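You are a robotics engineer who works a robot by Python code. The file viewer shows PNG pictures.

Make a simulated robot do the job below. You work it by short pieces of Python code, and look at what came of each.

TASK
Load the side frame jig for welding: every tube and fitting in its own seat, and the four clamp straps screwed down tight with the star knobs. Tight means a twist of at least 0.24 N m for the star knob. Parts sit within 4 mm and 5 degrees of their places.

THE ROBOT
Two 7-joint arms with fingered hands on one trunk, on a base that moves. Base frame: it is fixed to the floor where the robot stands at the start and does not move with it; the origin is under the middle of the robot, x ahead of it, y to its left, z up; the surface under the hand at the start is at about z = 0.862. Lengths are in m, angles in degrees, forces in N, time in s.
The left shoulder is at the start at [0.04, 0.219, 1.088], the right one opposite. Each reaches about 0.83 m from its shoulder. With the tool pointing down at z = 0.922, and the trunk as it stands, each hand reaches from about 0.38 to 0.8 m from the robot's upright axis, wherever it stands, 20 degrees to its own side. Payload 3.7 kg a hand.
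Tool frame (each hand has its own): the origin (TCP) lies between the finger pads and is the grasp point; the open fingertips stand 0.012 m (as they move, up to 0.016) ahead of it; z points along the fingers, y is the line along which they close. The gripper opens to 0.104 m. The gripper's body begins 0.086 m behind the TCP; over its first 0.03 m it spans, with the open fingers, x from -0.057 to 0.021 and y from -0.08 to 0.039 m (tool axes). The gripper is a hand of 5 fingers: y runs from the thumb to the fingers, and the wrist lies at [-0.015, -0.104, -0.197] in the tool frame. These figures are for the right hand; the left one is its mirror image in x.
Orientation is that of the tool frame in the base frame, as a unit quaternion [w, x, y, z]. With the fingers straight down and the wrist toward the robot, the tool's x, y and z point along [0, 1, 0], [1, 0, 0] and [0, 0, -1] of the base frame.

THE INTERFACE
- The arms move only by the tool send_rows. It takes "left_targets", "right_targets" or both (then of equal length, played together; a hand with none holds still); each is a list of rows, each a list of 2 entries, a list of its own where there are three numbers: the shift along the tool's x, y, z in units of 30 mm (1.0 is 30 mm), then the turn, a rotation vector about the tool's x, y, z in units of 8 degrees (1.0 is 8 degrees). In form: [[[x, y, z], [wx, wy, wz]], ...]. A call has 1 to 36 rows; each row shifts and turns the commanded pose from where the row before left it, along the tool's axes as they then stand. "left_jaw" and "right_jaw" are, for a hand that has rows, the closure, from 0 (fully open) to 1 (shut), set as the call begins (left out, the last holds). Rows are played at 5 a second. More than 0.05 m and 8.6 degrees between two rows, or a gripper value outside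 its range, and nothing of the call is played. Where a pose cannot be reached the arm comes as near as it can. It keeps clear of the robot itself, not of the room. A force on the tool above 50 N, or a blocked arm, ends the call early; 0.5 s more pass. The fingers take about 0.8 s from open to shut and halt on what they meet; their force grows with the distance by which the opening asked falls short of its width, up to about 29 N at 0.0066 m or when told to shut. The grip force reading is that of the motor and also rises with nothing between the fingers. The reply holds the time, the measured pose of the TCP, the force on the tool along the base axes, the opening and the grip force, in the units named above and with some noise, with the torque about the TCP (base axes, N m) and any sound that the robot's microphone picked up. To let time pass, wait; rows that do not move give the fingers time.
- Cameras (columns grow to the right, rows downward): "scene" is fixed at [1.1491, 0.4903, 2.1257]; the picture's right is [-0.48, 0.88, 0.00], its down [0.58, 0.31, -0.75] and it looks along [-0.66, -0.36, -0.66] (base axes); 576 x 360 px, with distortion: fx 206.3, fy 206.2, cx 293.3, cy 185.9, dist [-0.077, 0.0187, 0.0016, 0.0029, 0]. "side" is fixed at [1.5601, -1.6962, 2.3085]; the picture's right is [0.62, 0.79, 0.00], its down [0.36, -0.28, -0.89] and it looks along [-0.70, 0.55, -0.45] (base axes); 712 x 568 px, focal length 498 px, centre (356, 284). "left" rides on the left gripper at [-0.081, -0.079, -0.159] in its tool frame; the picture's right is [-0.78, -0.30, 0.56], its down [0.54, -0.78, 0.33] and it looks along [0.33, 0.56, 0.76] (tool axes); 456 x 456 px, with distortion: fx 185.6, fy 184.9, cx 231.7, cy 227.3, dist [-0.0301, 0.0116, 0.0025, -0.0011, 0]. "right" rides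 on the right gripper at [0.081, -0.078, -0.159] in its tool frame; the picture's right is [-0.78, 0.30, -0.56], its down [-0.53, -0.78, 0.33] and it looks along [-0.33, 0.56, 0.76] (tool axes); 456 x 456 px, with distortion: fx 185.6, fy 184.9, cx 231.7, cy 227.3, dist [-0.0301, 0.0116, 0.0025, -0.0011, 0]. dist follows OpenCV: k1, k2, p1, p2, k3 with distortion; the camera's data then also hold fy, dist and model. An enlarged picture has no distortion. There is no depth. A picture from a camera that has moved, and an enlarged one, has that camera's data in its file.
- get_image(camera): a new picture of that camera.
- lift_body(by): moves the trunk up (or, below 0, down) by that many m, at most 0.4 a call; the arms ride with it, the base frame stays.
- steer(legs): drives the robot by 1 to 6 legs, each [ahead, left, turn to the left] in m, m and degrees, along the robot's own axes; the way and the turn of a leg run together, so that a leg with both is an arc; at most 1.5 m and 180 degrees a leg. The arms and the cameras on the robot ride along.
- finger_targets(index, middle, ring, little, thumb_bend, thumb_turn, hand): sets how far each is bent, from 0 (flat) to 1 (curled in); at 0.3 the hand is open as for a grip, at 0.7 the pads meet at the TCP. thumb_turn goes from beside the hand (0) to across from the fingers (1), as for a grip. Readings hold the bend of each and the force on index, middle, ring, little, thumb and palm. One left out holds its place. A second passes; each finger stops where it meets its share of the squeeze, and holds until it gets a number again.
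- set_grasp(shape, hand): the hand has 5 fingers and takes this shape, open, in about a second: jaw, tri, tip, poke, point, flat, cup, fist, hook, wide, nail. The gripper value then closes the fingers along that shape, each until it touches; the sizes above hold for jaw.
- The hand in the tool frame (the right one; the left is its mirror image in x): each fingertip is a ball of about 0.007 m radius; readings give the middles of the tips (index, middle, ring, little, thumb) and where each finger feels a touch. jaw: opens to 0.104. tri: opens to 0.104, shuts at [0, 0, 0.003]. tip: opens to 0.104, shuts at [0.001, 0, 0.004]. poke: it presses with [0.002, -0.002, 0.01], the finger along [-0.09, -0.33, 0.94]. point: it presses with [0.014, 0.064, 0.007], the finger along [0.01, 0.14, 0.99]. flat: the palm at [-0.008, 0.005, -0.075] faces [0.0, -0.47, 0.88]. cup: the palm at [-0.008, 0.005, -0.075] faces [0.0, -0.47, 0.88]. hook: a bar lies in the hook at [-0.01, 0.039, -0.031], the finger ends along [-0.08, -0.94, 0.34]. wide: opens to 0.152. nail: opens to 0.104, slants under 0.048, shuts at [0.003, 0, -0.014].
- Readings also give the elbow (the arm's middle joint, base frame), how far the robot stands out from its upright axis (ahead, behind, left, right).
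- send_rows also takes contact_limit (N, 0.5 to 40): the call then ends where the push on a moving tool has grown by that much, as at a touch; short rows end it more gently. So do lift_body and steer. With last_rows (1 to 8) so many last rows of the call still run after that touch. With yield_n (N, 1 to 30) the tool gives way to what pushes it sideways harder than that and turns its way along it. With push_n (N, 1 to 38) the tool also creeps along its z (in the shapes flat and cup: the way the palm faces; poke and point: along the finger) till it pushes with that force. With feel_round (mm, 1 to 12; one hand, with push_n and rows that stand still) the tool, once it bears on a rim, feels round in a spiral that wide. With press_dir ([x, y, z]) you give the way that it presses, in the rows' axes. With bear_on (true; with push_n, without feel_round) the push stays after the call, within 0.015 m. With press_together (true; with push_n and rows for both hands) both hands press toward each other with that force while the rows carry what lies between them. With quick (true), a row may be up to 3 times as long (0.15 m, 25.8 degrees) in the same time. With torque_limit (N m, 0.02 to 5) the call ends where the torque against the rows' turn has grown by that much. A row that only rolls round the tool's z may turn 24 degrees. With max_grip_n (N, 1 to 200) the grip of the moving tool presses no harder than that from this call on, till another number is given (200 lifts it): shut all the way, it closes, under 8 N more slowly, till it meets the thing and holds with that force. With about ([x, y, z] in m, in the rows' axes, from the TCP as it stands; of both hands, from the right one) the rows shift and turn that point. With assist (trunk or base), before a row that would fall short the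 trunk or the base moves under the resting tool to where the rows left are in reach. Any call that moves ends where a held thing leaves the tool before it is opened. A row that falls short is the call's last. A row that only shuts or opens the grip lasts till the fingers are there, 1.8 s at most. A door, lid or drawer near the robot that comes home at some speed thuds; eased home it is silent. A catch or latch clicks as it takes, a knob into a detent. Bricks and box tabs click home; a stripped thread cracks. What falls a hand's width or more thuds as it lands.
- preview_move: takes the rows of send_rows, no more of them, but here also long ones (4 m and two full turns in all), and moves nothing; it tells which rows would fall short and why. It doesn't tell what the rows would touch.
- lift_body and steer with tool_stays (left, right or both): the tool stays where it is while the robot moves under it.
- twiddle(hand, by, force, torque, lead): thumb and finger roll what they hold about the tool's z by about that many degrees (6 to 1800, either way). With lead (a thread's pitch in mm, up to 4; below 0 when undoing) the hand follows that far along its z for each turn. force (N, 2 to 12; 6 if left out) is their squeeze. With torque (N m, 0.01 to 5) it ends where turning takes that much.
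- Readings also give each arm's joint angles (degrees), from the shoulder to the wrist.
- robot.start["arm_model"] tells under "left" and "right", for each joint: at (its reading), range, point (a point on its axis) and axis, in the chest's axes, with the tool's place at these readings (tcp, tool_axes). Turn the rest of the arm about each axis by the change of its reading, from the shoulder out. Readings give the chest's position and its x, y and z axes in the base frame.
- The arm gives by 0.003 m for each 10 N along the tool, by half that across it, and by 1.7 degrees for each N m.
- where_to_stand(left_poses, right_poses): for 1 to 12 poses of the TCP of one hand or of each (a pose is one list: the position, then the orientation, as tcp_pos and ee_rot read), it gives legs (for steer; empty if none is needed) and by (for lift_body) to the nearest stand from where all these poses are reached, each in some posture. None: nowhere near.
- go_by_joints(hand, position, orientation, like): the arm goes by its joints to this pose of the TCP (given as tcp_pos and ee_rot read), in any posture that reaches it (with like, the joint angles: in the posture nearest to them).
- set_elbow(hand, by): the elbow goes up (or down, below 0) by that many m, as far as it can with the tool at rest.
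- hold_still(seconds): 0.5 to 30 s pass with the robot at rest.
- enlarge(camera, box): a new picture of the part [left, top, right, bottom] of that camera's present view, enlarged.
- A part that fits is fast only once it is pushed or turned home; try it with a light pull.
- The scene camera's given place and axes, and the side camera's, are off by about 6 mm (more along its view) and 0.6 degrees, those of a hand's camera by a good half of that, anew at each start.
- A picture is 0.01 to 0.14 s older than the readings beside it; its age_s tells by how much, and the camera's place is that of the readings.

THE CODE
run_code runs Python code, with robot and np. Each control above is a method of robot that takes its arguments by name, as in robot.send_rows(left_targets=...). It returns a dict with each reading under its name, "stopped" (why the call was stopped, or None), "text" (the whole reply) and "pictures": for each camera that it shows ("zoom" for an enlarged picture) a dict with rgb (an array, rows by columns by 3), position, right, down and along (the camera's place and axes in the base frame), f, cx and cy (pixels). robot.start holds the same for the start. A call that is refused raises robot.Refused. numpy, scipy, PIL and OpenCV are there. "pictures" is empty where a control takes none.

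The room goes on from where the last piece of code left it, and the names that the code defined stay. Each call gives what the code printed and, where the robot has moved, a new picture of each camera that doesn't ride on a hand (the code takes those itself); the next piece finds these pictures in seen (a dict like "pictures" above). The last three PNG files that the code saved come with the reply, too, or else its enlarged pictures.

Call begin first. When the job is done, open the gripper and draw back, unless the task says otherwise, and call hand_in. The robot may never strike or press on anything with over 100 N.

Request:
begin()

```text
The code runs in /workdir/runs/start0.
clock: 0.0
left_tcp_pos: [0.4724, 0.3619, 1.1896]
left_ee_rot: [0.0, 0.707, 0.708, -0.001]
left_wrist_force: [-0.1, 0.5, 0.4]
left_torque: [0.03, -0.01, -0.02]
left_opening: 0.1035
left_grip_force: 0.1
left_shape: jaw
left_bend: [0.3, 0.3, 0.3, 0.3, 0.3, 0.97]
left_finger forces: [0.0, 0.0, 0.1, 0.1, 0.0, 0.1]
left_fingertips: [[-0.0059, 0.0583, 0.0031], [0.0108, 0.0595, 0.0038], [0.0282, 0.0603, -0.0003], [0.0428, 0.0565, -0.0193], [0.0002, -0.0593, 0.0021]]
left_joint angles: [117.4, 59.3, -67.8, 86.9, 84.2, -103.5, 26.1]
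left_elbow: [0.1963, 0.4815, 1.1779]
right_tcp_pos: [0.476, -0.1213, 1.2073]
right_ee_rot: [0.001, 0.707, 0.707, -0.002]
right_wrist_force: [0.3, -0.3, -0.3]
right_torque: [-0.01, -0.02, 0.03]
right_opening: 0.1038
right_grip_force: 0.2
right_shape: jaw
right_bend: [0.3, 0.3, 0.3, 0.3, 0.3, 0.97]
right_finger forces: [0.0, 0.1, 0.0, 0.1, 0.1, 0.0]
right_fingertips: [[0.0057, 0.0587, 0.0022], [-0.0114, 0.0595, 0.0042], [-0.0279, 0.0593, -0.0003], [-0.0434, 0.0567, -0.0197], [-0.0001, -0.0591, 0.0022]]
right_joint angles: [135.1, 31.8, -91.8, 88.3, -83.2, 92.7, -123.5]
right_elbow: [0.2388, -0.3682, 1.2853]
trunk travel left (down, up): [-0.325, 0.146]
robot x, y, heading: [-0.0007, 0.0011, 0.2]
stands out: [0.553, 0.387, 0.554, 0.434]
chest position: [0.0017, 0.0018, 1.088]
chest axes: [[1.0, 0.0, -0.0015], [0.0, 1.0, -0.001], [0.0015, 0.001, 1.0]]
at 0 s; pictures: scene, side
```

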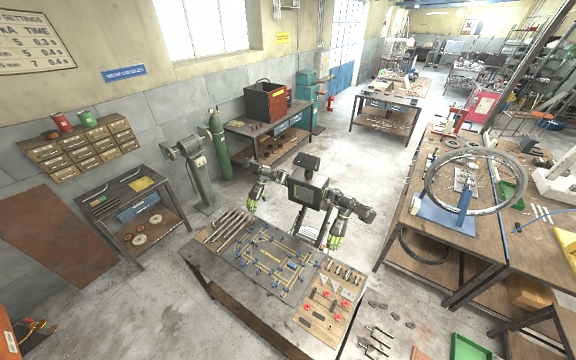

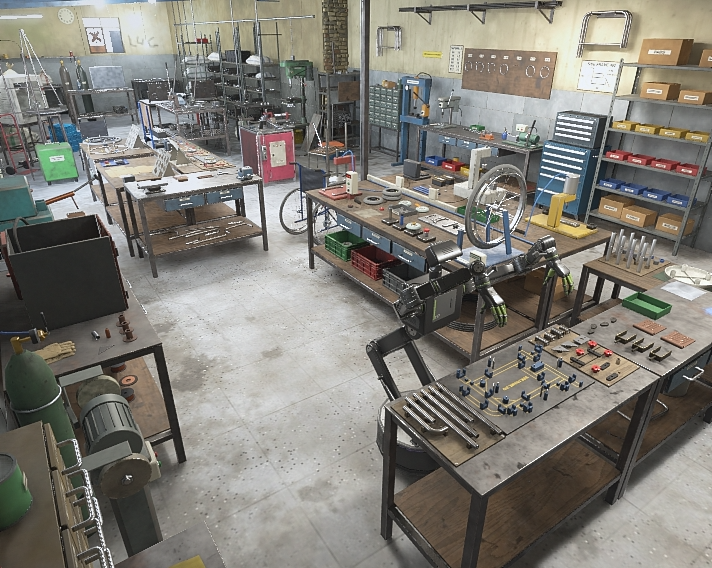

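```python
from PIL import Image
import cv2
def save(p,name):
    Image.fromarray(np.asarray(p['rgb']).astype(np.uint8)).save(name)
r=robot.enlarge(camera='scene',box=[180,190,380,360]); p=r['pictures']['zoom']; print({k:v for k,v in p.items() if k!='rgb'},p['rgb'].shape); save(p,'a.png')
r=robot.enlarge(camera='side',box=[390,310,670,480]); p=r['pictures']['zoom']; print({k:v for k,v in p.items() if k!='rgb'},p['rgb'].shape); save(p,'b.png')
L=robot.get_image(camera='left')['pictures']['left'];R=robot.get_image(camera='right')['pictures']['right']
print({k:v for k,v in L.items() if k!='rgb'})
Image.fromarray(np.hstack([L['rgb'],R['rgb']])).save('c.png')
print(robot.start['arm_model'])
print(robot.start.keys())
```

```text
{'position': array([1.1491, 0.4903, 2.1257]), 'right': array([-0.477 ,  0.8789,  0.    ]), 'down': array([ 0.5768,  0.3131, -0.7545]), 'along': array([-0.6631, -0.3599, -0.6563]), 'f': 406.6, 'cx': 318.4, 'cy': -8.1, 'age_s': 0.059} (358, 576, 3)
{'position': array([ 1.5601, -1.6962,  2.3085]), 'right': array([0.6155, 0.7881, 0.    ]), 'down': array([ 0.3568, -0.2787, -0.8916]), 'along': array([-0.7027,  0.5488, -0.4528]), 'f': 1266.3, 'cx': -86.5, 'cy': 1.7, 'age_s': 0.055} (568, 712, 3)
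{'position': array([0.3949, 0.281 , 1.3494]), 'right': array([-0.2954, -0.7776, -0.555 ]), 'down': array([-0.7782,  0.5329, -0.3324]), 'along': array([ 0.5542,  0.3338, -0.7625]), 'f': 185.6, 'cx': 231.7, 'cy': 227.3, 'fy': 184.9, 'dist': array([-0.0301,  0.0116,  0.0025, -0.0011,  0.    ]), 'model': 'radial', 'age_s': 0.03}
{'left': {'at': [117.37, 59.26, -67.8, 86.93, 84.22, -103.53, 26.13], 'range': [[-66.0, 170.0], [-23.0, 147.0], [-147.0, 147.0], [2.0, 144.0], [-164.0, 164.0], [-115.0, 115.0], [-172.0, 172.0]], 'point': [[0.0384, 0.1495, 0.0008], [0.0384, 0.2181, 0.0009], [0.0815, 0.2998, 0.0234], [0.1929, 0.4811, 0.0899], [0.2534, 0.4587, 0.1607], [0.364, 0.3737, 0.3028], [0.3972, 0.3737, 0.2589]], 'axis': [[0.0, -1.0, -0.001], [-0.461, -0.0009, 0.8874], [-0.4536, -0.8592, -0.2365], [0.715, -0.1925, -0.672], [-0.5554, 0.4274, -0.7134], [-0.3503, -0.8982, -0.2654], [-0.6033, -0.0003, 0.7975]], 'slides': [False, False, False, False, False, False, False], 'tcp': [0.4688, 0.3587, 0.1057], 'tool_axes': [[-0.001, 1.0, -0.0004], [1.0, 0.001, 0.0018], [0.0018, -0.0004, -1.0]]}, 'right': {'at': [135.1, 31.81, -91.8, 88.31, -83.21, 92.66, -123.45], 'range': [[-66.0, 170.0], [-23.0, 147.0], [-147.0, 147.0], [2.0, 144.0], [-164.0, 164.0], [-115.0, 115.0], [-172.0, 172.0]], 'point': [[0.0384, -0.1517, 0.0005], [0.0384, -0.2202, 0.0004], [0.0954, -0.2704, 0.0577], [0.2362, -0.3706, 0.1985], [0.2865, -0.3036, 0.245], [0.3684, -0.1378, 0.3187], [0.4015, -0.1377, 0.2749]], 'axis': [[0.0, -1.0, -0.001], [0.7094, 0.0007, -0.7048], [0.5989, -0.5277, 0.6023], [-0.6974, 0.026, 0.7162], [0.4112, 0.833, 0.3701], [-0.6653, 0.5518, -0.5029], [0.6034, 0.0008, -0.7975]], 'slides': [False, False, False, False, False, False, False], 'tcp': [0.4732, -0.1226, 0.1217], 'tool_axes': [[0.0001, 1.0,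 0.001], [1.0, -0.0001, 0.002], [0.002, 0.001, -1.0]]}}
dict_keys(['stopped', 'text', 'clock', 'left_tcp_pos', 'left_ee_rot', 'left_wrist_force', 'left_torque', 'left_opening', 'left_grip_force', 'left_shape', 'left_bend', 'left_finger forces', 'left_fingertips', 'left_joint angles', 'left_elbow', 'right_tcp_pos', 'right_ee_rot', 'right_wrist_force', 'right_torque', 'right_opening', 'right_grip_force', 'right_shape', 'right_bend', 'right_finger forces', 'right_fingertips', 'right_joint angles', 'right_elbow', 'trunk travel left (down, up)', 'robot x, y, heading', 'stands out', 'chest position', 'chest axes', 'pictures', 'arm_model'])
at 0 s; pictures: a.png, b.png, c.png
```

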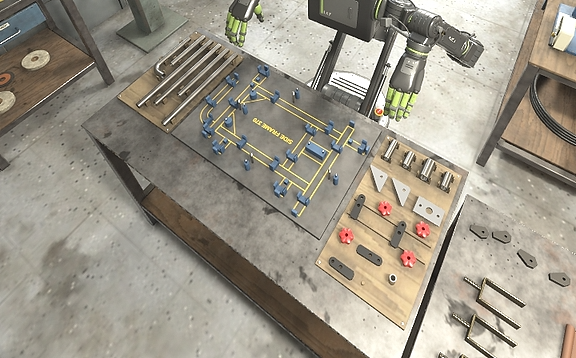

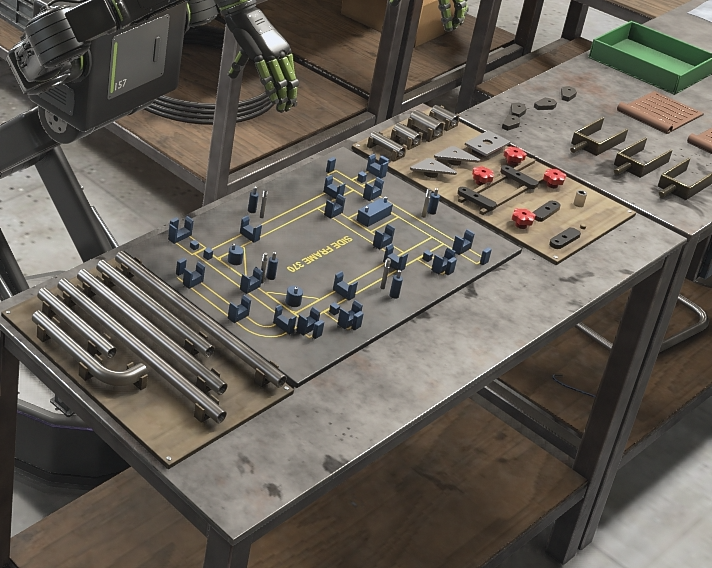

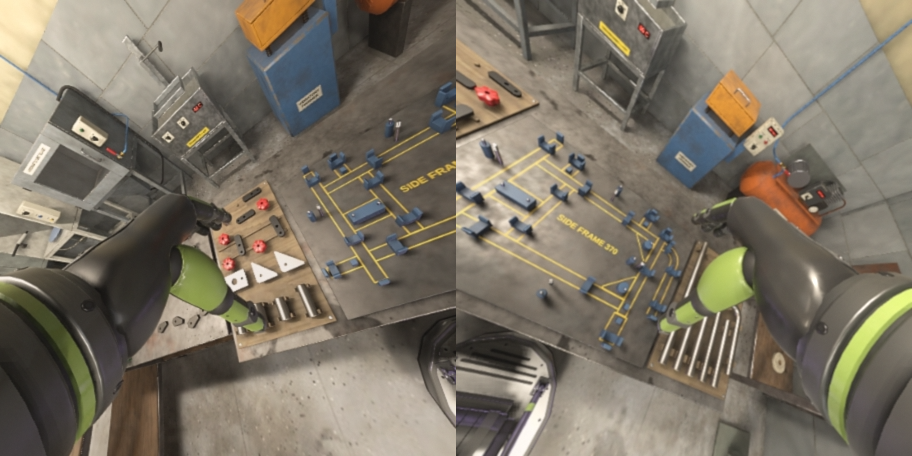

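```python
def zoom(cam,box,name=None):
    p=robot.enlarge(camera=cam,box=box)['pictures']['zoom']
    if name: save(p,name)
    return p
Z={}
Z['s_jig']=zoom('scene',[225,212,325,312],'a.png')
Z['s_fit']=zoom('scene',[285,250,375,350],'b.png')
Z['s_tub']=zoom('scene',[190,200,270,260],'c.png')
for k in Z: print(Z[k]['rgb'].shape,Z[k]['f'])
```

```text
(358, 576, 3) 708.5
(358, 576, 3) 687.3
(358, 576, 3) 1189.2
at 0 s; pictures: a.png, b.png, c.png
```

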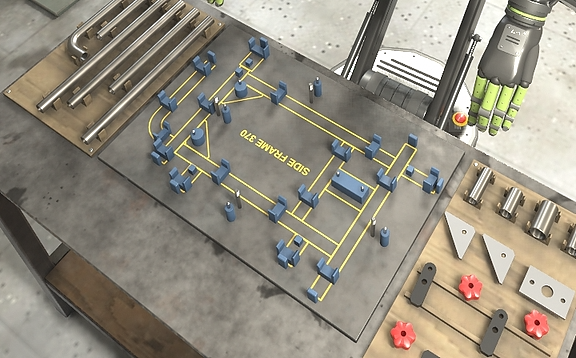

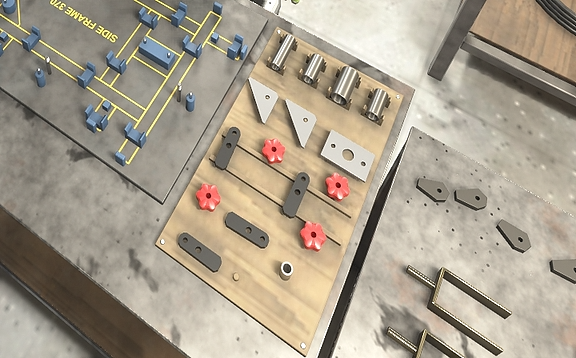

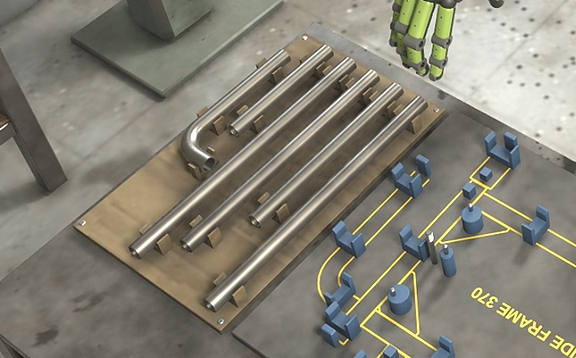

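```python
Z['d_jig']=zoom('side',[445,335,600,440],'a.png')
Z['d_fit']=zoom('side',[525,318,645,400],'b.png')
Z['d_tub']=zoom('side',[388,375,518,475],'c.png')
for k in Z: print(Z[k]['rgb'].shape,Z[k]['f'])
```

```text
(358, 576, 3) 708.5
(358, 576, 3) 687.3
(358, 576, 3) 1189.2
(568, 712, 3) 2287.6
(568, 712, 3) 2954.8
(568, 712, 3) 2727.5
at 0 s; pictures: a.png, b.png, c.png
```

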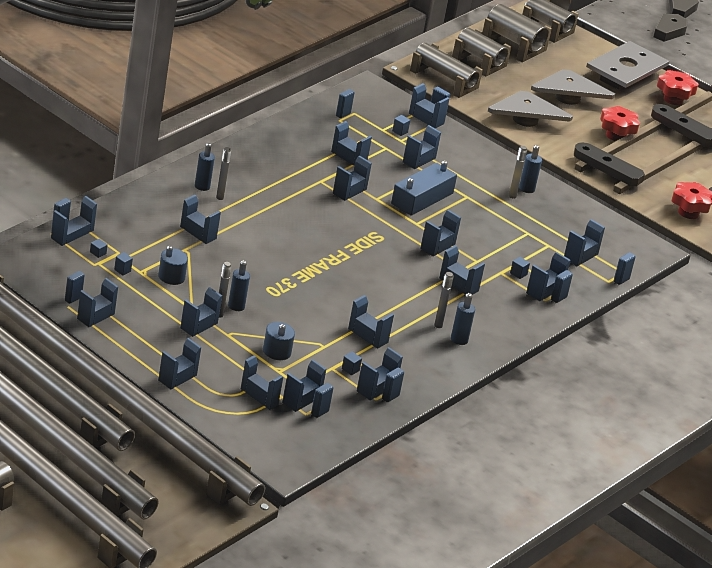

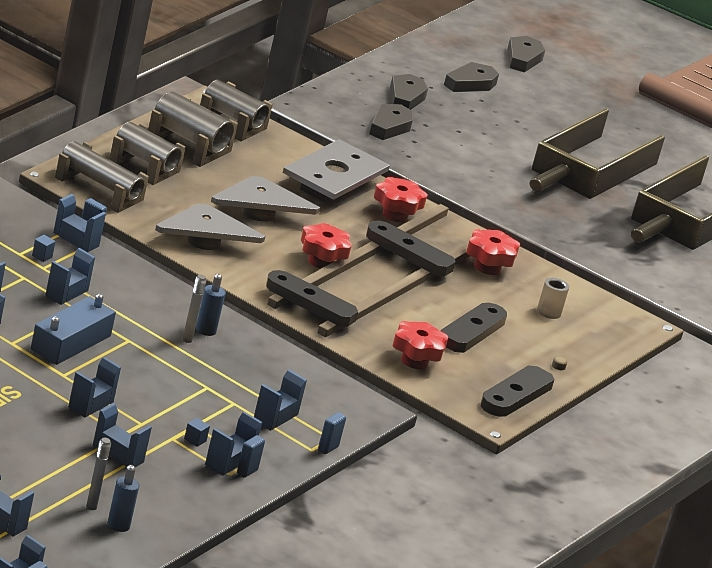

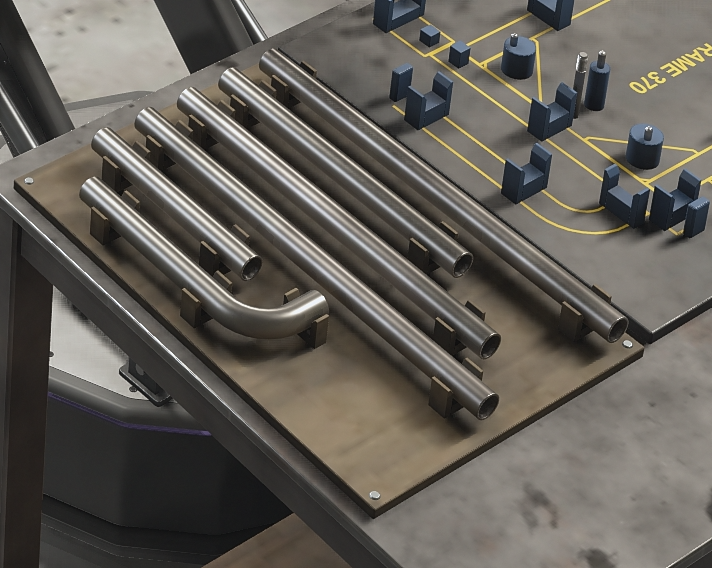

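```python
import time
from scipy.spatial.transform import Rotation as Rot
from scipy.optimize import least_squares
from PIL import ImageDraw
np.set_printoptions(precision=4,suppress=True,linewidth=160)
def camR(p):
    M=np.array([p['right'],p['down'],p['along']],float)
    U,_,Vt=np.linalg.svd(M); return U@Vt
def proj(p,X):
    X=np.asarray(X,float); Y=(X-np.asarray(p['position']))@camR(p).T
    x=Y[...,0]/Y[...,2]; y=Y[...,1]/Y[...,2]
    if p.get('dist') is not None:
        k1,k2,p1,p2,k3=p['dist']; r2=x*x+y*y; k=1+k1*r2+k2*r2*r2+k3*r2**3
        x,y=x*k+2*p1*x*y+p2*(r2+2*x*x), y*k+p1*(r2+2*y*y)+2*p2*x*y
    return np.stack([p['f']*x+p['cx'],p.get('fy',p['f'])*y+p['cy']],-1)
def ray(p,uv):
    uv=np.asarray(uv,float)
    x=(uv[...,0]-p['cx'])/p['f']; y=(uv[...,1]-p['cy'])/p.get('fy',p['f'])
    if p.get('dist') is not None:
        k1,k2,p1,p2,k3=p['dist']; x0,y0=x.copy(),y.copy()
        for _ in range(15):
            r2=x*x+y*y; k=1+k1*r2+k2*r2*r2+k3*r2**3
            x,y=(x0-2*p1*x*y-p2*(r2+2*x*x))/k,(y0-p1*(r2+2*y*y)-2*p2*x*y)/k
    d=np.stack([x,y,np.ones_like(x)],-1)@camR(p)
    return d/np.linalg.norm(d,axis=-1,keepdims=True)
def onz(p,uv,z):
    d=ray(p,uv); o=np.asarray(p['position']); t=(z-o[2])/d[...,2]
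    return o+d*t[...,None]
def tri(obs):
    A=np.zeros((3,3));b=np.zeros(3)
    for p,uv in obs:
        d=ray(p,uv);M=np.eye(3)-np.outer(d,d);A+=M;b+=M@np.asarray(p['position'])
    X=np.linalg.solve(A,b)
    res=[np.linalg.norm(np.cross(X-p['position'],ray(p,uv))) for p,uv in obs]
    return X,np.array(res)
def ortho(p,z,xr,yr,res=0.001,grid=0.05):
    # picture: up = +x, left = +y
    xs=np.arange(xr[1],xr[0],-res); ys=np.arange(yr[1],yr[0],-res)
    X=np.stack(np.broadcast_arrays(xs[:,None],ys[None,:],z),-1)
    uv=proj(p,X).astype(np.float32)
    im=cv2.remap(np.asarray(p['rgb']).astype(np.uint8),uv[...,0],uv[...,1],cv2.INTER_CUBIC)
    im=np.ascontiguousarray(im)
    if grid: drawgrid(im,xr,yr,res,grid)
    return im
def drawgrid(im,xr,yr,res,grid):
    for x in np.arange(np.ceil(xr[0]/grid)*grid,xr[1],grid):
        v=int(round((xr[1]-x)/res)); cv2.line(im,(0,v),(8,v),(255,0,0),1); cv2.putText(im,'%.2f'%x,(10,v+4),0,0.38,(255,255,255),1)
        for y in np.arange(np.ceil(yr[0]/grid)*grid,yr[1],grid):
            u=int(round((yr[1]-y)/res)); cv2.drawMarker(im,(u,v),(0,255,0),cv2.MARKER_CROSS,5,1)
    for y in np.arange(np.ceil(yr[0]/grid)*grid,yr[1],grid):
        u=int(round((yr[1]-y)/res)); cv2.line(im,(u,0),(u,8),(255,0,0),1); cv2.putText(im,'%.2f'%y,(u-15,20),0,0.38,(255,255,255),1)
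def sv(im,name): Image.fromarray(np.asarray(im).astype(np.uint8)).save(name)
pz=zoom('scene',[190,200,375,350])
sv(ortho(pz,0.862,(0.3,0.95),(-0.6,0.65)),'a.png')
sv(ortho(Z['s_jig'],0.862,(0.33,0.85),(-0.35,0.35),0.0007),'b.png')
```

```text
at 0 s; pictures: a.png, b.png
```

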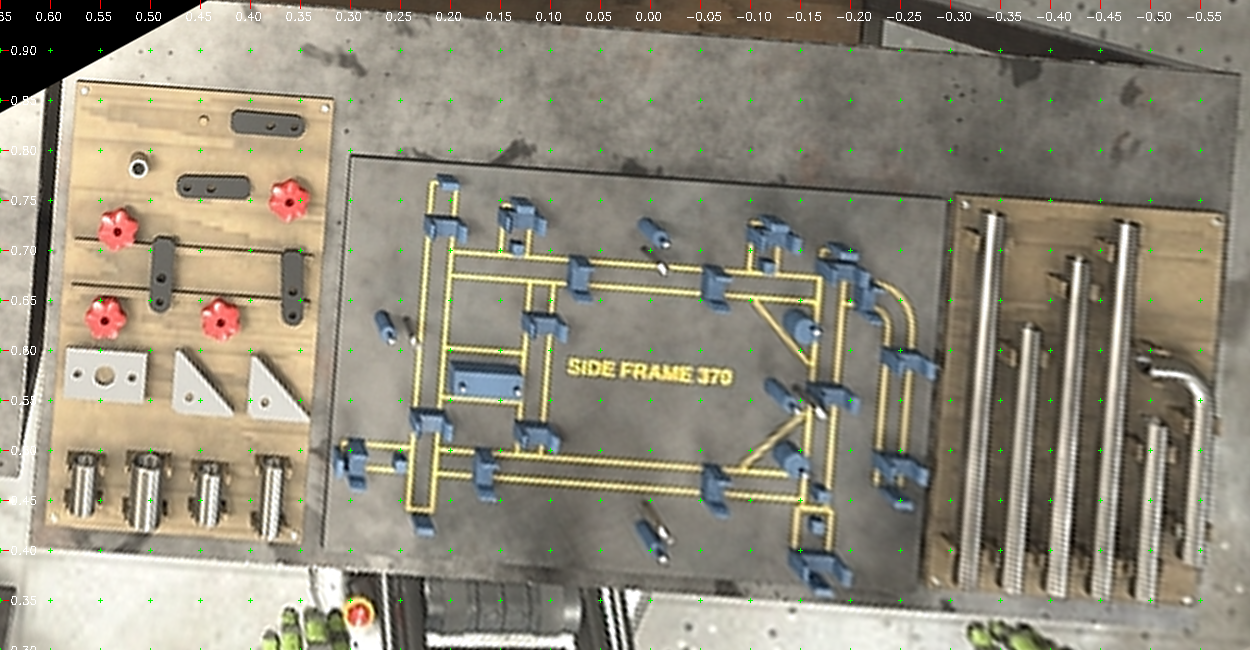

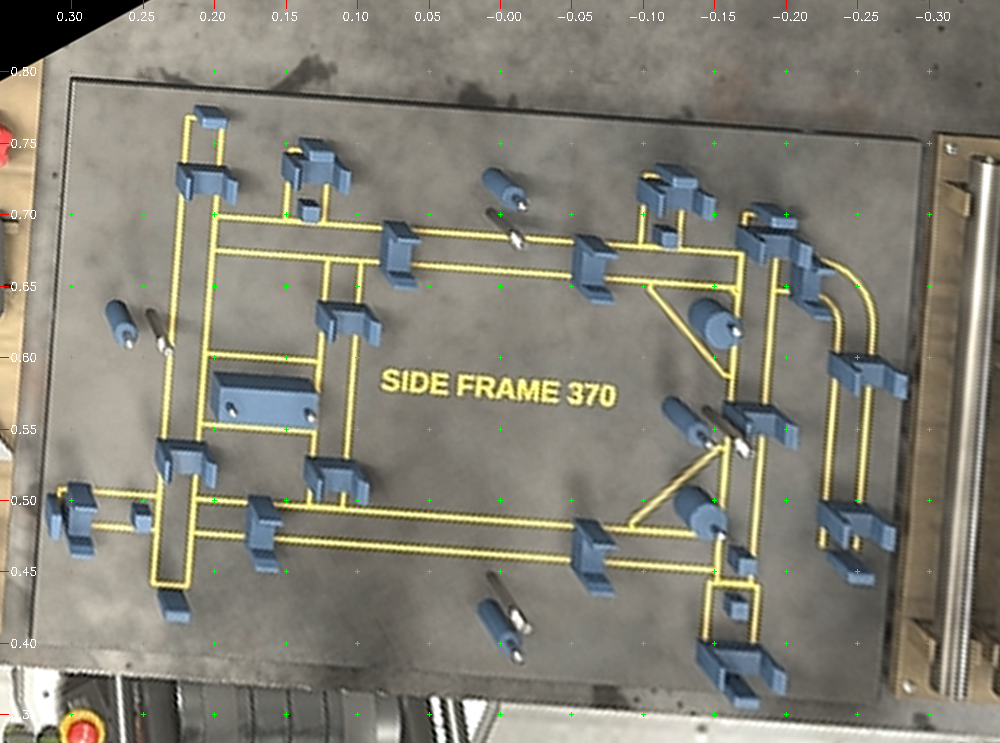

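```python
R0=np.array([[0,1,0],[1,0,0],[0,0,-1.]])
def Rz(a): return Rot.from_euler('z',a,degrees=True).as_matrix()
def Rx(a): return Rot.from_euler('x',a,degrees=True).as_matrix()
def Ry(a): return Rot.from_euler('y',a,degrees=True).as_matrix()
def RD(yaw): return Rz(yaw)@R0
def q2R(q): return Rot.from_quat([q[1],q[2],q[3],q[0]]).as_matrix()
def R2q(R):
    q=Rot.from_matrix(R).as_quat(); return [float(q[3]),float(q[0]),float(q[1]),float(q[2])]
S=dict(robot.start)
def upd(r):
    S.update({k:v for k,v in r.items() if k!='pictures'}); return r
def pose(h): return np.array(S[h+'_tcp_pos'],float),q2R(S[h+'_ee_rot'])
def yawof(R): 
    M=R@R0.T; return np.degrees(np.arctan2(M[1,0]-M[0,1],M[0,0]+M[1,1]))
def mkrows(p0,Ra,p1,Rb,step=0.03,astep=7.5,nmin=1):
    w=Rot.from_matrix(Ra.T@Rb).as_rotvec()
    n=int(max(nmin,np.ceil(np.linalg.norm(p1-p0)/step-1e-6),np.ceil(np.degrees(np.linalg.norm(w))/astep-1e-6)))
    rows=[];R=Ra.copy()
    for i in range(n):
        d=R.T@(p1-p0)/n
        rows.append([(d/0.03).tolist(),(np.degrees(w/n)/8).tolist()])
        R=R@Rot.from_rotvec(w/n).as_matrix()
    return rows
ZERO=[[0,0,0],[0,0,0]]
def send(h,rows,jaw=None,**kw):
    a={h+'_targets':rows}
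    if jaw is not None: a[h+'_jaw']=float(jaw)
    return upd(robot.send_rows(**a,**kw))
def st(h):
    p,R=pose(h)
    print(h,'t=%.1f'%S['clock'],'p',p,'yaw %.1f'%yawof(R),'z',R[:,2].round(3),'F',S[h+'_wrist_force'],'T',S[h+'_torque'],'open',S[h+'_opening'],'grip',S[h+'_grip_force'],'ff',S[h+'_finger forces'],'stop:',S['stopped'])
def move(h,p,R=None,step=0.03,astep=7.5,jaw=None,**kw):
    p0,Ra=pose(h); R=Ra if R is None else R
    rows=mkrows(p0,Ra,np.array(p,float),R,step,astep)
    for i in range(0,len(rows),36):
        r=send(h,rows[i:i+36],jaw,**kw)
        if r['stopped']: print('STOP',r['stopped']); break
    return r
def prev(h,poses):
    p0,Ra=pose(h); rows=[]
    for p,R in poses:
        p=np.array(p,float); rows+=mkrows(p0,Ra,p,R,0.15,25); p0,Ra=p,R
    r=robot.preview_move(**{h+'_targets':rows}); return r['text']
print(prev('right',[([0.6,-0.12,1.05],RD(0))]))
r=move('right',[0.6,-0.12,1.05],RD(0)); print(r['text'])
t=time.time()
R=robot.get_image(camera='right'); print(time.time()-t); print(R['text'])
sv(R['pictures']['right']['rgb'],'a.png')
```

```text
every row is in reach
right fingertips at the last pose, as now bent (base frame): [[0.658, -0.113, 1.048], [0.659, -0.13, 1.047], [0.659, -0.147, 1.051], [0.657, -0.163, 1.07], [0.541, -0.119, 1.049]]
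clock: 2.6
left_tcp_pos: [0.4724, 0.3622, 1.1899]
left_ee_rot: [0.001, 0.707, 0.708, -0.002]
left_wrist_force: [-0.4, -0.2, -0.1]
left_torque: [0.01, 0.02, -0.01]
left_opening: 0.1035
left_grip_force: 0.1
left_shape: jaw
left_bend: [0.3, 0.3, 0.3, 0.3, 0.3, 0.97]
left_finger forces: [0.0, 0.0, 0.1, 0.1, 0.0, 0.0]
left_fingertips: [[-0.0059, 0.0583, 0.0031], [0.0108, 0.0595, 0.0038], [0.0282, 0.0603, -0.0003], [0.0428, 0.0565, -0.0193], [0.0002, -0.0593, 0.0021]]
left_joint angles: [117.4, 59.3, -67.7, 86.8, 84.3, -103.7, 26.1]
left_elbow: [0.1963, 0.4815, 1.1779]
right_tcp_pos: [0.5985, -0.1173, 1.051]
right_ee_rot: [0.0, 0.707, 0.707, 0.001]
right_wrist_force: [0.8, -0.8, 0.3]
right_torque: [-0.01, -0.04, 0.0]
right_opening: 0.1039
right_grip_force: 0.1
right_shape: jaw
right_bend: [0.3, 0.3, 0.3, 0.3, 0.3, 0.97]
right_finger forces: [0.0, 0.0, 0.0, 0.0, 0.1, 0.1]
right_fingertips: [[0.0057, 0.0587, 0.0022], [-0.0114, 0.0595, 0.0042], [-0.0279, 0.0593, -0.0003], [-0.0434, 0.0567, -0.0197], [-0.0001, -0.0591, 0.0022]]
right_joint angles: [116.3, 28.6, -100.4, 82.0, -97.6, 73.3, -124.6]
right_elbow: [0.3004, -0.3538, 1.2141]
right joints allow a turn about the tool's z of: [90.0, -30.0]
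trunk travel left (down, up): [-0.325, 0.146]
robot x, y, heading: [-0.0007, 0.0011, 0.2]
stands out: [0.675, 0.386, 0.554, 0.424]
chest position: [0.0022, 0.0019, 1.0879]
chest axes: [[1.0, 0.0, -0.0019], [0.0, 1.0, -0.0011], [0.0019, 0.0011, 1.0]]
1.466386079788208
taken
at 3 s; pictures: scene, side, a.png
```

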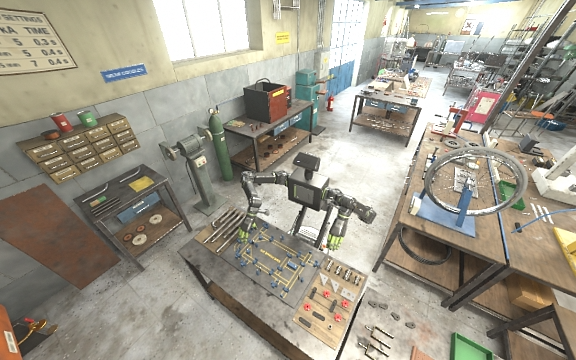

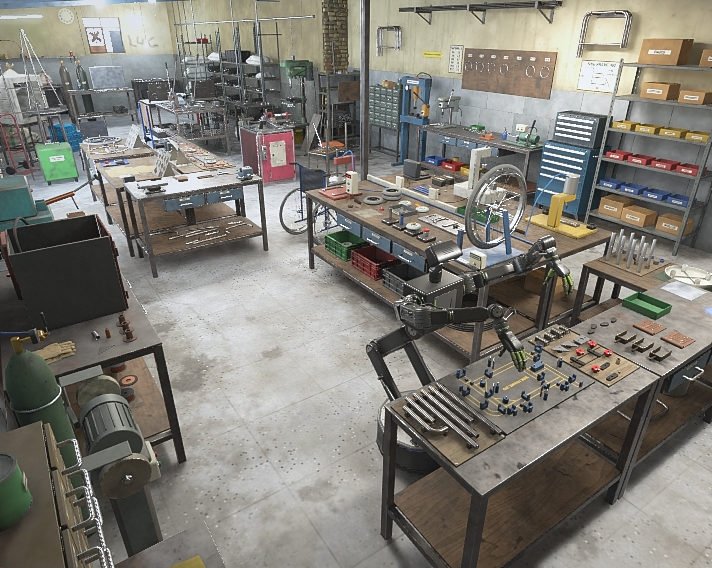

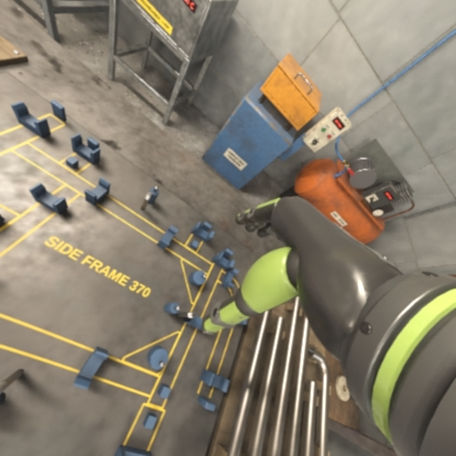

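```python
def tiles(h,xr,yr,z,size=114):
    p=robot.get_image(camera=h)['pictures'][h]
    xs=np.linspace(*xr,30);ys=np.linspace(*yr,30)
    X=np.stack(np.broadcast_arrays(xs[:,None],ys[None,:],z),-1).reshape(-1,3)
    ok=((X-p['position'])@np.array(p['along']))>0.02
    uv=proj(p,X[ok]); uv=uv[(uv>=0).all(1)&(uv<=456).all(1)]
    lo=np.clip(uv.min(0)-3,0,456);hi=np.clip(uv.max(0)+3,0,456)
    stp=size*0.88
    n=np.maximum(1,np.ceil((hi-lo-size)/stp)+1).astype(int)
    T=[]
    for i in range(n[0]):
        for j in range(n[1]):
            c=[(lo[k]+hi[k])/2 if n[k]==1 else lo[k]+size/2+(hi[k]-lo[k]-size)*t/(n[k]-1) for k,t in ((0,i),(1,j))]
            c=np.clip(c,size/2,456-size/2)
            b=[int(c[0]-size/2),int(c[1]-size/2),int(c[0]-size/2)+size,int(c[1]-size/2)+size]
            if not ((uv[:,0]>b[0])&(uv[:,0]<b[2])&(uv[:,1]>b[1])&(uv[:,1]<b[3])).any(): continue
            T.append(robot.enlarge(camera=h,box=b)['pictures']['zoom'])
    return p,T
def compose(p,T,xr,yr,z,res):
    # virtual straight-down pinhole picture; up=+x, left=+y
    allp=[p]+T
    pos=np.mean([q['position'] for q in allp],0)
    Rm=Rot.from_matrix([camR(q) for q in allp]).mean().as_matrix()
    xs=np.arange(xr[1],xr[0],-res); ys=np.arange(yr[1],yr[0],-res)
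    X=np.stack(np.broadcast_arrays(xs[:,None],ys[None,:],z),-1)
    acc=np.zeros(X.shape);W=np.zeros(X.shape[:2])
    for k,q in enumerate(allp):
        q=dict(q,position=pos,right=Rm[0],down=Rm[1],along=Rm[2])
        uv=proj(q,X).astype(np.float32); H,Wd=q['rgb'].shape[:2]
        im=cv2.remap(np.asarray(q['rgb']).astype(np.uint8),uv[...,0],uv[...,1],cv2.INTER_CUBIC)
        w=np.clip(np.minimum(np.minimum(uv[...,0]-1,Wd-2-uv[...,0]),np.minimum(uv[...,1]-1,H-2-uv[...,1])),0,20)
        w=w*(((X-pos)@Rm[2])>0.01)
        if k==0: w=w*1e-4
        acc+=im*w[...,None];W+=w
    im=(acc/np.maximum(W,1e-9)[...,None]).astype(np.uint8)
    f=(pos[2]-z)/res
    return dict(rgb=np.ascontiguousarray(im),position=pos,right=np.array([0,-1.,0]),down=np.array([-1.,0,0]),along=np.array([0,0,-1.]),f=f,cx=(yr[1]-pos[1])/res,cy=(xr[1]-pos[0])/res,xr=xr,yr=yr,res=res,z=z,raw=(p,T),Rcam=Rm)
def top(h,xr,yr,z=0.862,res=0.0004,size=114,name=None,grid=0.05):
    p,T=tiles(h,xr,yr,z,size)
    v=compose(p,T,xr,yr,z,res); v['hand']=h; v['tcp']=pose(h)
    if name:
        im=v['rgb'].copy()
        if grid: drawgrid(im,xr,yr,res,grid)
        sv(im,name)
    return v
V={}
t=time.time()
V['j1']=top('right',(0.37,0.78),(-0.25,0.15),name='a.png'); print(time.time()-t,len(V['j1']['raw'][1]),V['j1']['position'])
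for q in V['j1']['raw'][1]: print(q['position'],q['along'],q['f'],q['cx'],q['cy'])
```

```text
13.721374273300171 12 [ 0.521  -0.0356  1.2084]
[ 0.521  -0.0356  1.2084] [ 0.5578 -0.3335 -0.76  ] 723.5 917.0 402.6
[ 0.521  -0.0356  1.2084] [ 0.5578 -0.3335 -0.76  ] 726.5 920.3 116.1
[ 0.521  -0.0356  1.2084] [ 0.5578 -0.3335 -0.76  ] 728.2 920.8 -167.5
[ 0.521  -0.0356  1.2084] [ 0.5578 -0.3335 -0.76  ] 735.5 924.0 -456.4
[ 0.521  -0.0356  1.2084] [ 0.5578 -0.3335 -0.76  ] 722.9 645.7 402.2
[ 0.521  -0.0356  1.2084] [ 0.5578 -0.3335 -0.76  ] 727.1 646.7 115.1
[ 0.521  -0.0356  1.2084] [ 0.5578 -0.3335 -0.76  ] 729.7 647.8 -168.9
[ 0.521  -0.0356  1.2084] [ 0.5578 -0.3335 -0.76  ] 730.7 648.7 -455.8
[ 0.521  -0.0356  1.2084] [ 0.5578 -0.3335 -0.76  ] 728.2 369.8 402.0
[ 0.521  -0.0356  1.2084] [ 0.5578 -0.3335 -0.76  ] 734.4 370.2 113.7
[ 0.521  -0.0356  1.2084] [ 0.5578 -0.3335 -0.76  ] 729.2 369.4 -168.4
[ 0.521  -0.0356  1.2084] [ 0.5578 -0.3335 -0.76  ] 729.7 369.1 -455.1
at 3 s; pictures: a.png
```

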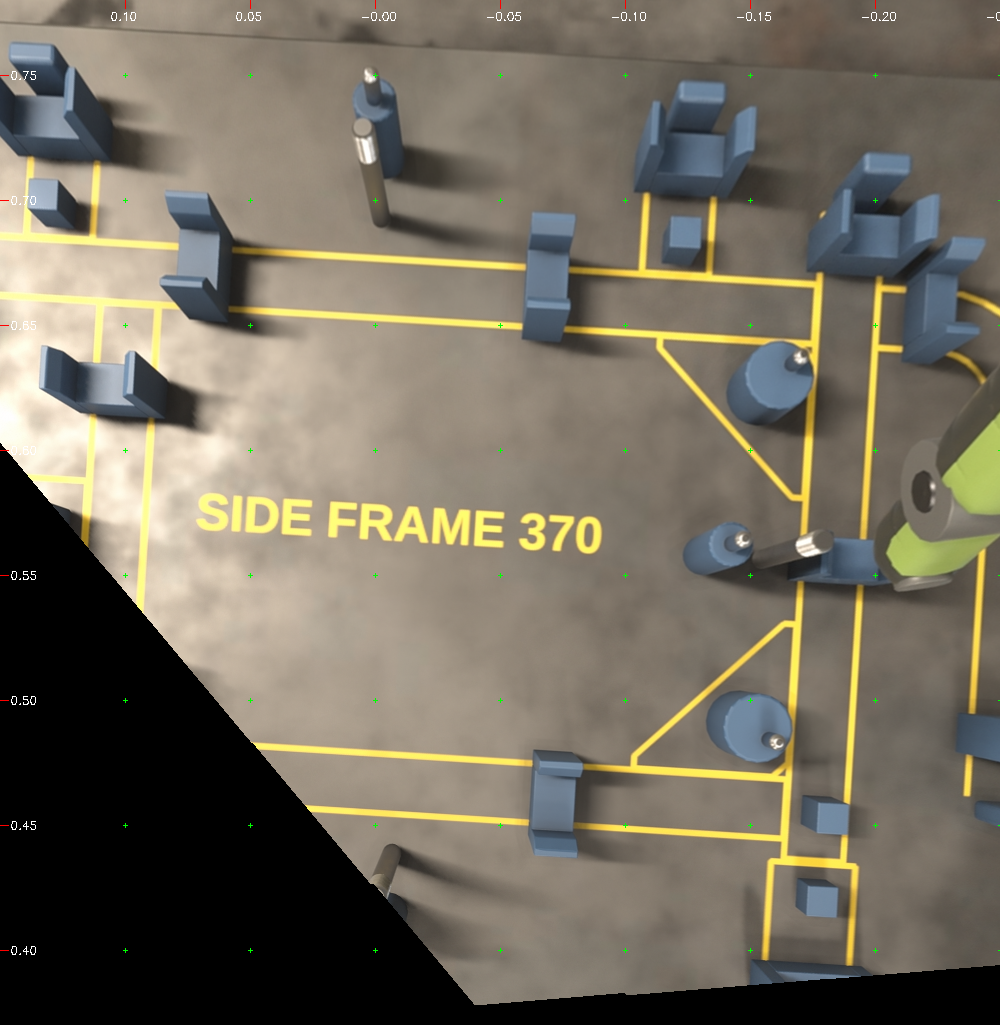

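```python
print(prev('left',[([0.62,0.56,1.05],RD(20))]))
r=move('left',[0.62,0.56,1.05],RD(20)); st('left')
V['f1']=top('left',(0.38,0.88),(0.28,0.62),res=0.00045,name='a.png'); print(V['f1']['position'])
```

```text
every row is in reach
left fingertips at the last pose, as now bent (base frame): [[0.676, 0.572, 1.05], [0.671, 0.589, 1.049], [0.666, 0.605, 1.053], [0.658, 0.618, 1.072], [0.564, 0.538, 1.05]]
left t=5.8 p [0.6197 0.5586 1.0522] yaw 20.0 z [ 0.     0.007 -1.   ] F [-0.2, 0.1, 1.0] T [-0.03, 0.0, -0.03] open 0.1038 grip 0.1 ff [0.0, 0.1, 0.0, 0.0, 0.1, 0.0] stop: None
[0.5755 0.4528 1.2107]
at 6 s; pictures: scene, side, a.png
```

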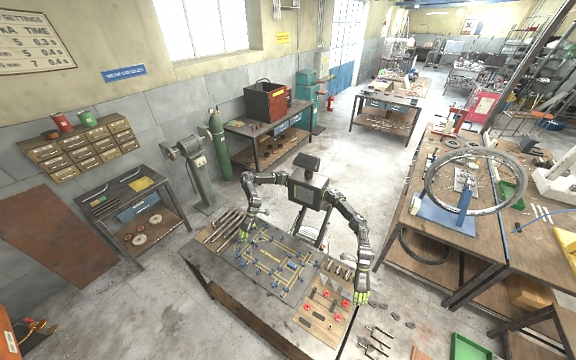

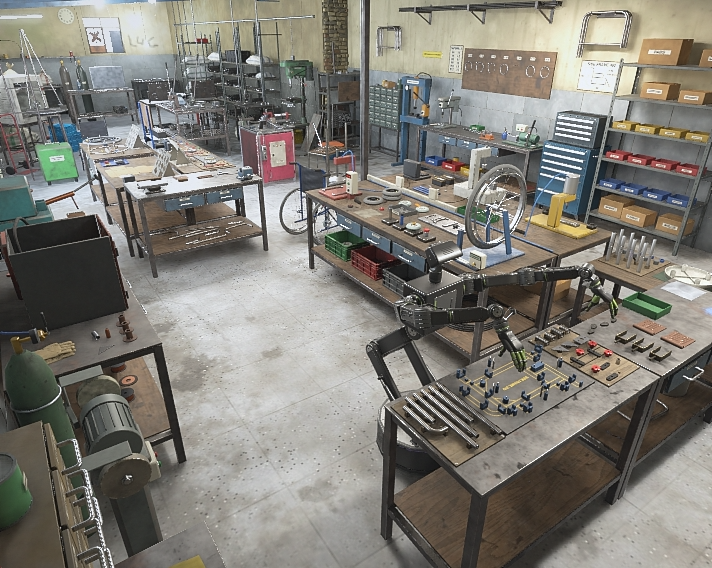

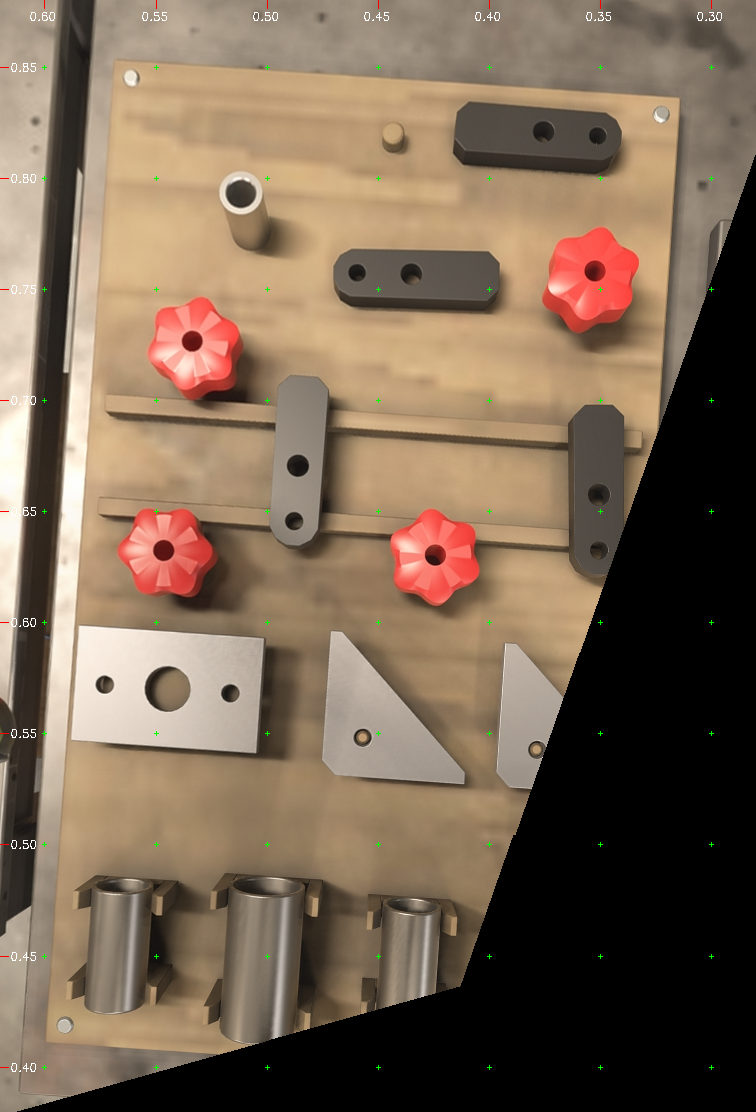

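```python
r=move('right',[0.55,-0.35,1.08],RD(40)); st('right')
V['t1']=top('right',(0.32,0.78),(-0.60,-0.15),res=0.00045,name='b.png'); print(V['t1']['position'])
print(prev('left',[([0.62,0.27,1.05],RD(0))]))
r=move('left',[0.62,0.27,1.05],RD(0)); st('left')
V['j2']=top('left',(0.38,0.80),(-0.05,0.36),res=0.0004,name='a.png'); print(V['j2']['position'])
```

```text
right t=7.6 p [ 0.569  -0.2661  1.0697] yaw 25.3 z [-0.002  0.001 -1.   ] F [-0.2, 0.0, -1.0] T [-0.03, -0.01, 0.0] open 0.1039 grip 0.1 ff [0.0, 0.1, 0.1, 0.0, 0.0, 0.1] stop: None
[ 0.4633 -0.2242  1.2273]
every row is in reach
left fingertips at the last pose, as now bent (base frame): [[0.677, 0.263, 1.048], [0.678, 0.28, 1.047], [0.679, 0.297, 1.051], [0.676, 0.312, 1.07], [0.56, 0.269, 1.049]]
left t=10.7 p [0.6191 0.2692 1.051 ] yaw -0.3 z [ 0.001 -0.001 -1.   ] F [-0.2, 0.4, -1.2] T [-0.01, -0.02, 0.03] open 0.1038 grip 0.0 ff [0.0, 0.0, 0.0, 0.0, 0.0, 0.1] stop: None
[0.5394 0.189  1.2099]
at 11 s; pictures: scene, side, b.png, a.png
```

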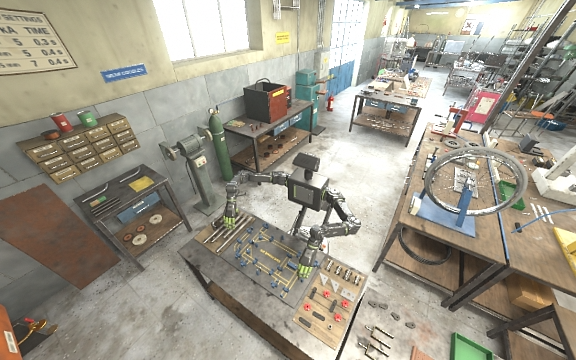

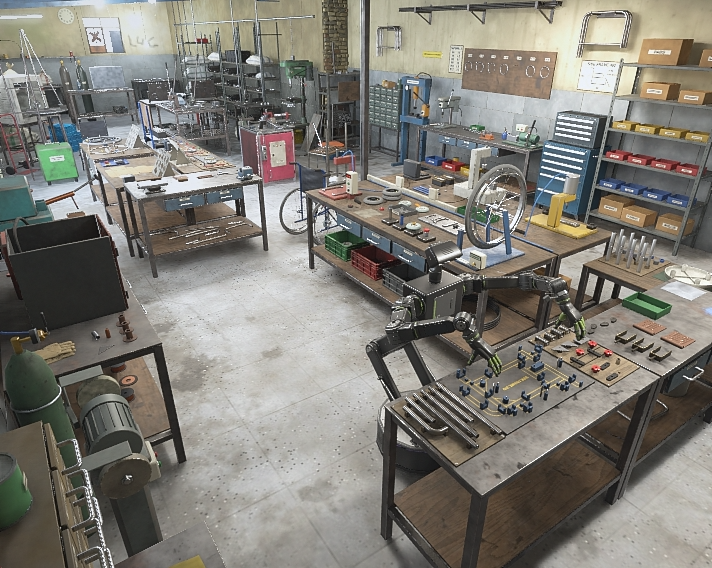

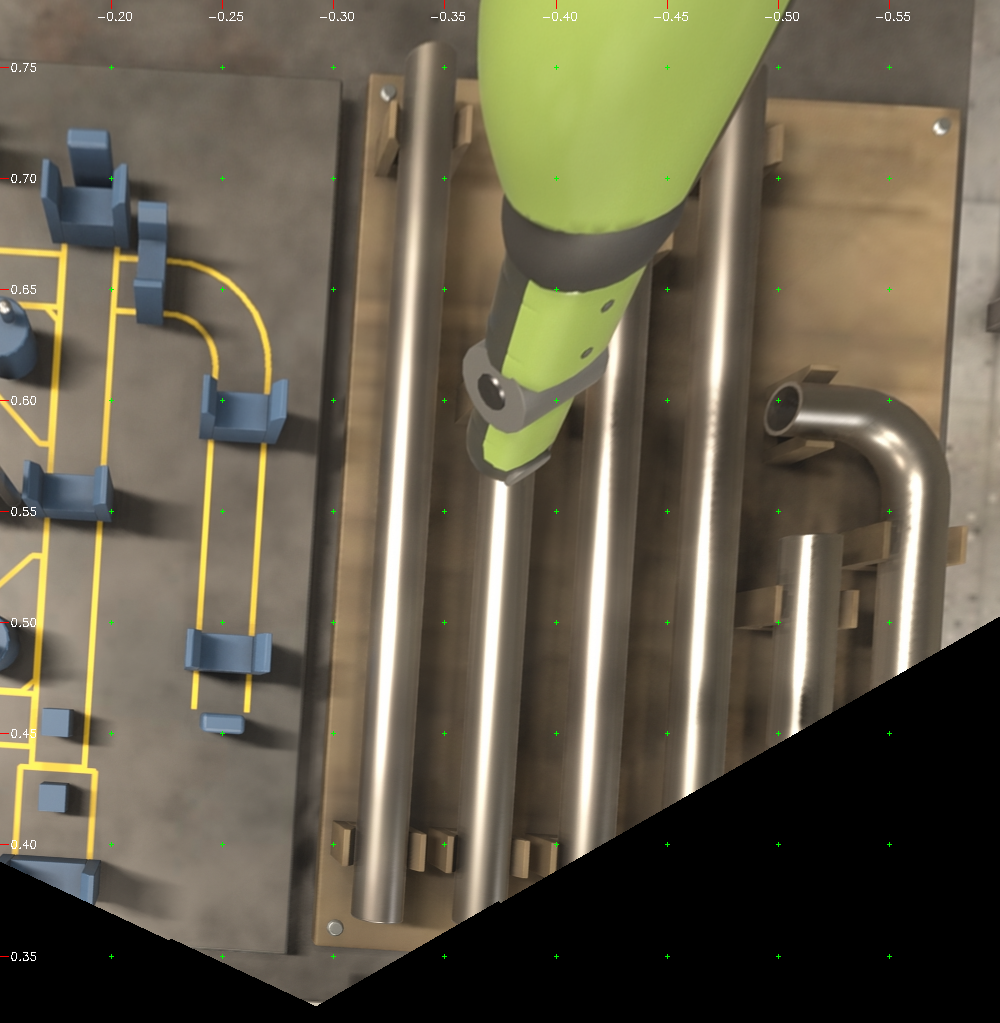

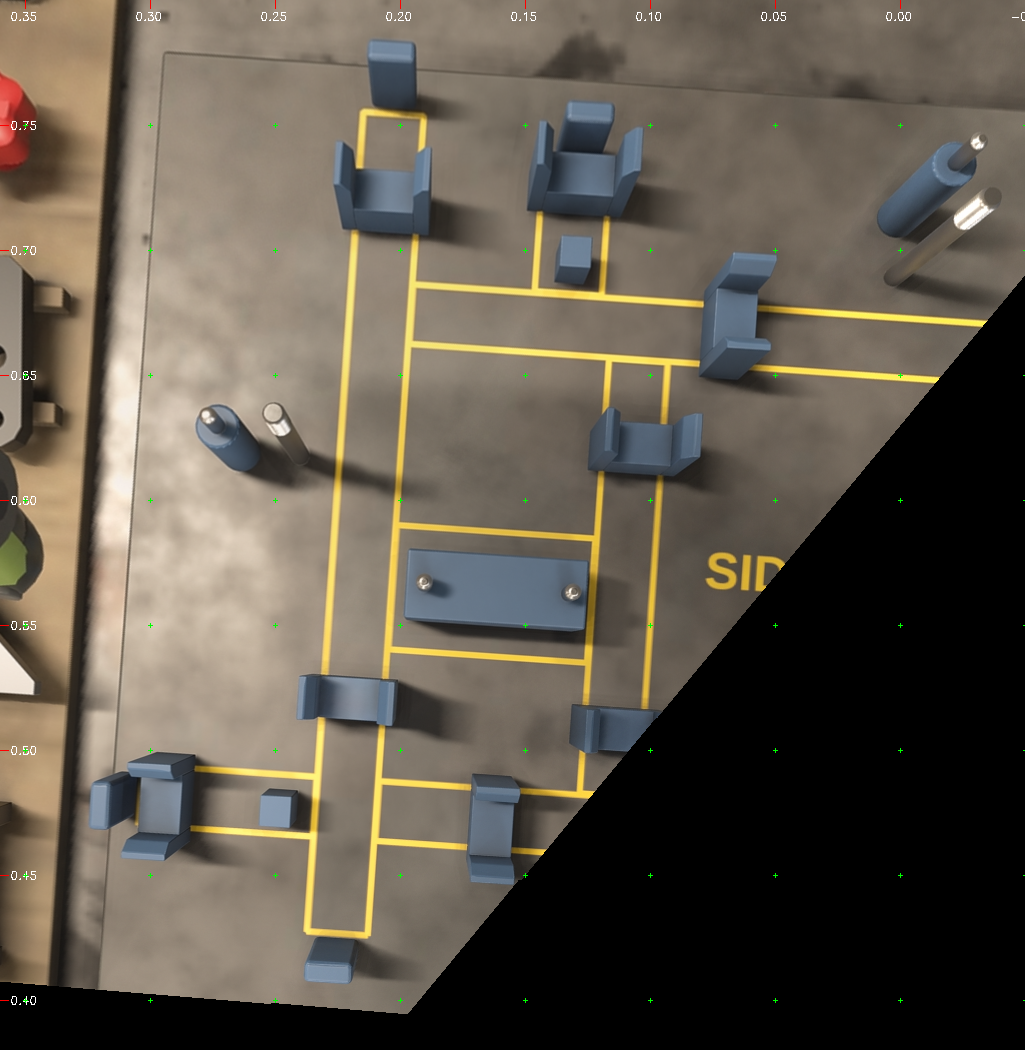

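```python
AM=robot.start['arm_model']
def fk_chest(h,q):
    m=AM[h]; R=np.eye(3); t=np.zeros(3); pts=[]
    for i in range(7):
        a=np.array(m['axis'][i]);a=a/np.linalg.norm(a);c=np.array(m['point'][i])
        Ri=Rot.from_rotvec(a*np.radians(q[i]-m['at'][i])).as_matrix()
        pts.append(R@c+t)
        t=R@(c-Ri@c)+t; R=R@Ri
    return R@np.array(m['tcp'])+t, R@np.array(m['tool_axes']).T, np.array(pts)
def chest(): return np.array(S['chest position']),np.array(S['chest axes']).T
def fk(h,q,ch=None):
    c,C=ch or chest(); p,R,pts=fk_chest(h,q); return c+C@p,C@R,c+pts@C.T
for h in('left','right'):
    p,R,pts=fk(h,S[h+'_joint angles']); print(h,S[h+'_joint angles'],p,pose(h)[0],np.degrees(Rot.from_matrix(R.T@pose(h)[1]).as_rotvec()))
def ik(h,p,R,q0,ch=None,wq=0.0003):
    rg=np.array(AM[h]['range']); q0=np.clip(q0,rg[:,0]+1,rg[:,1]-1)
    def f(q):
        pp,RR,_=fk(h,q,ch)
        return np.r_[(pp-p)*10,Rot.from_matrix(R.T@RR).as_rotvec()*2,wq*(q-q0)*0.1]
    s=least_squares(f,q0,bounds=(rg[:,0]+0.5,rg[:,1]-0.5),max_nfev=60)
    return s.x,np.linalg.norm(s.fun[:6])
for yaw in (-94,-50,0,40,86):
    for tag,pp in (('rack',[0.55,-0.42,0.92]),('jig',[0.55,-0.18,0.92])):
        print(yaw,tag,prev('right',[(pp,RD(yaw))]).split('\nright fingertips')[0])
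```

```text
left [100.6, 43.4, -75.7, 76.7, 72.6, -81.3, 32.1] [0.6159 0.2685 1.0521] [0.6191 0.2692 1.051 ] [ 0.0226 -0.0389  0.1244]
right [106.6, 51.4, -80.7, 82.2, -87.1, 76.5, -172.4] [ 0.5663 -0.2671  1.0703] [ 0.5699 -0.2666  1.0692] [ 0.0301 -0.034   0.0711]
-94 rack every row is in reach
-94 jig every row is in reach
-50 rack every row is in reach
-50 jig every row is in reach
0 rack every row is in reach
0 jig every row is in reach
40 rack right hand would fall short: row 1, 2 (row 1: joint 7 at its end (1 is at the shoulder); short by 0.103 m and 8.0 degrees; another posture of the arm reaches the last pose; with assist the robot looks for a place from which the rows are in reach)
40 jig right hand would fall short: row 2 (row 2: joint 7 at its end (1 is at the shoulder); short by 0.038 m and 4.0 degrees; another posture of the arm reaches the last pose; with assist the robot looks for a place from which the rows are in reach)
86 rack right hand would fall short: row 1, 2, 3 (row 1: joint 7 at its end (1 is at the shoulder); short by 0.072 m and 21.0 degrees; another posture of the arm reaches the last pose; with assist the robot looks for a place from which the rows are in reach)
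86 jig right hand would fall short: row 1, 2, 3 (row 1: joint 7 at its end (1 is at the shoulder); short by 0.056 m and 21.0 degrees; another posture of the arm reaches the last pose; with assist the robot looks for a place from which the rows are in reach)
at 11 s; pictures: scene, side
```

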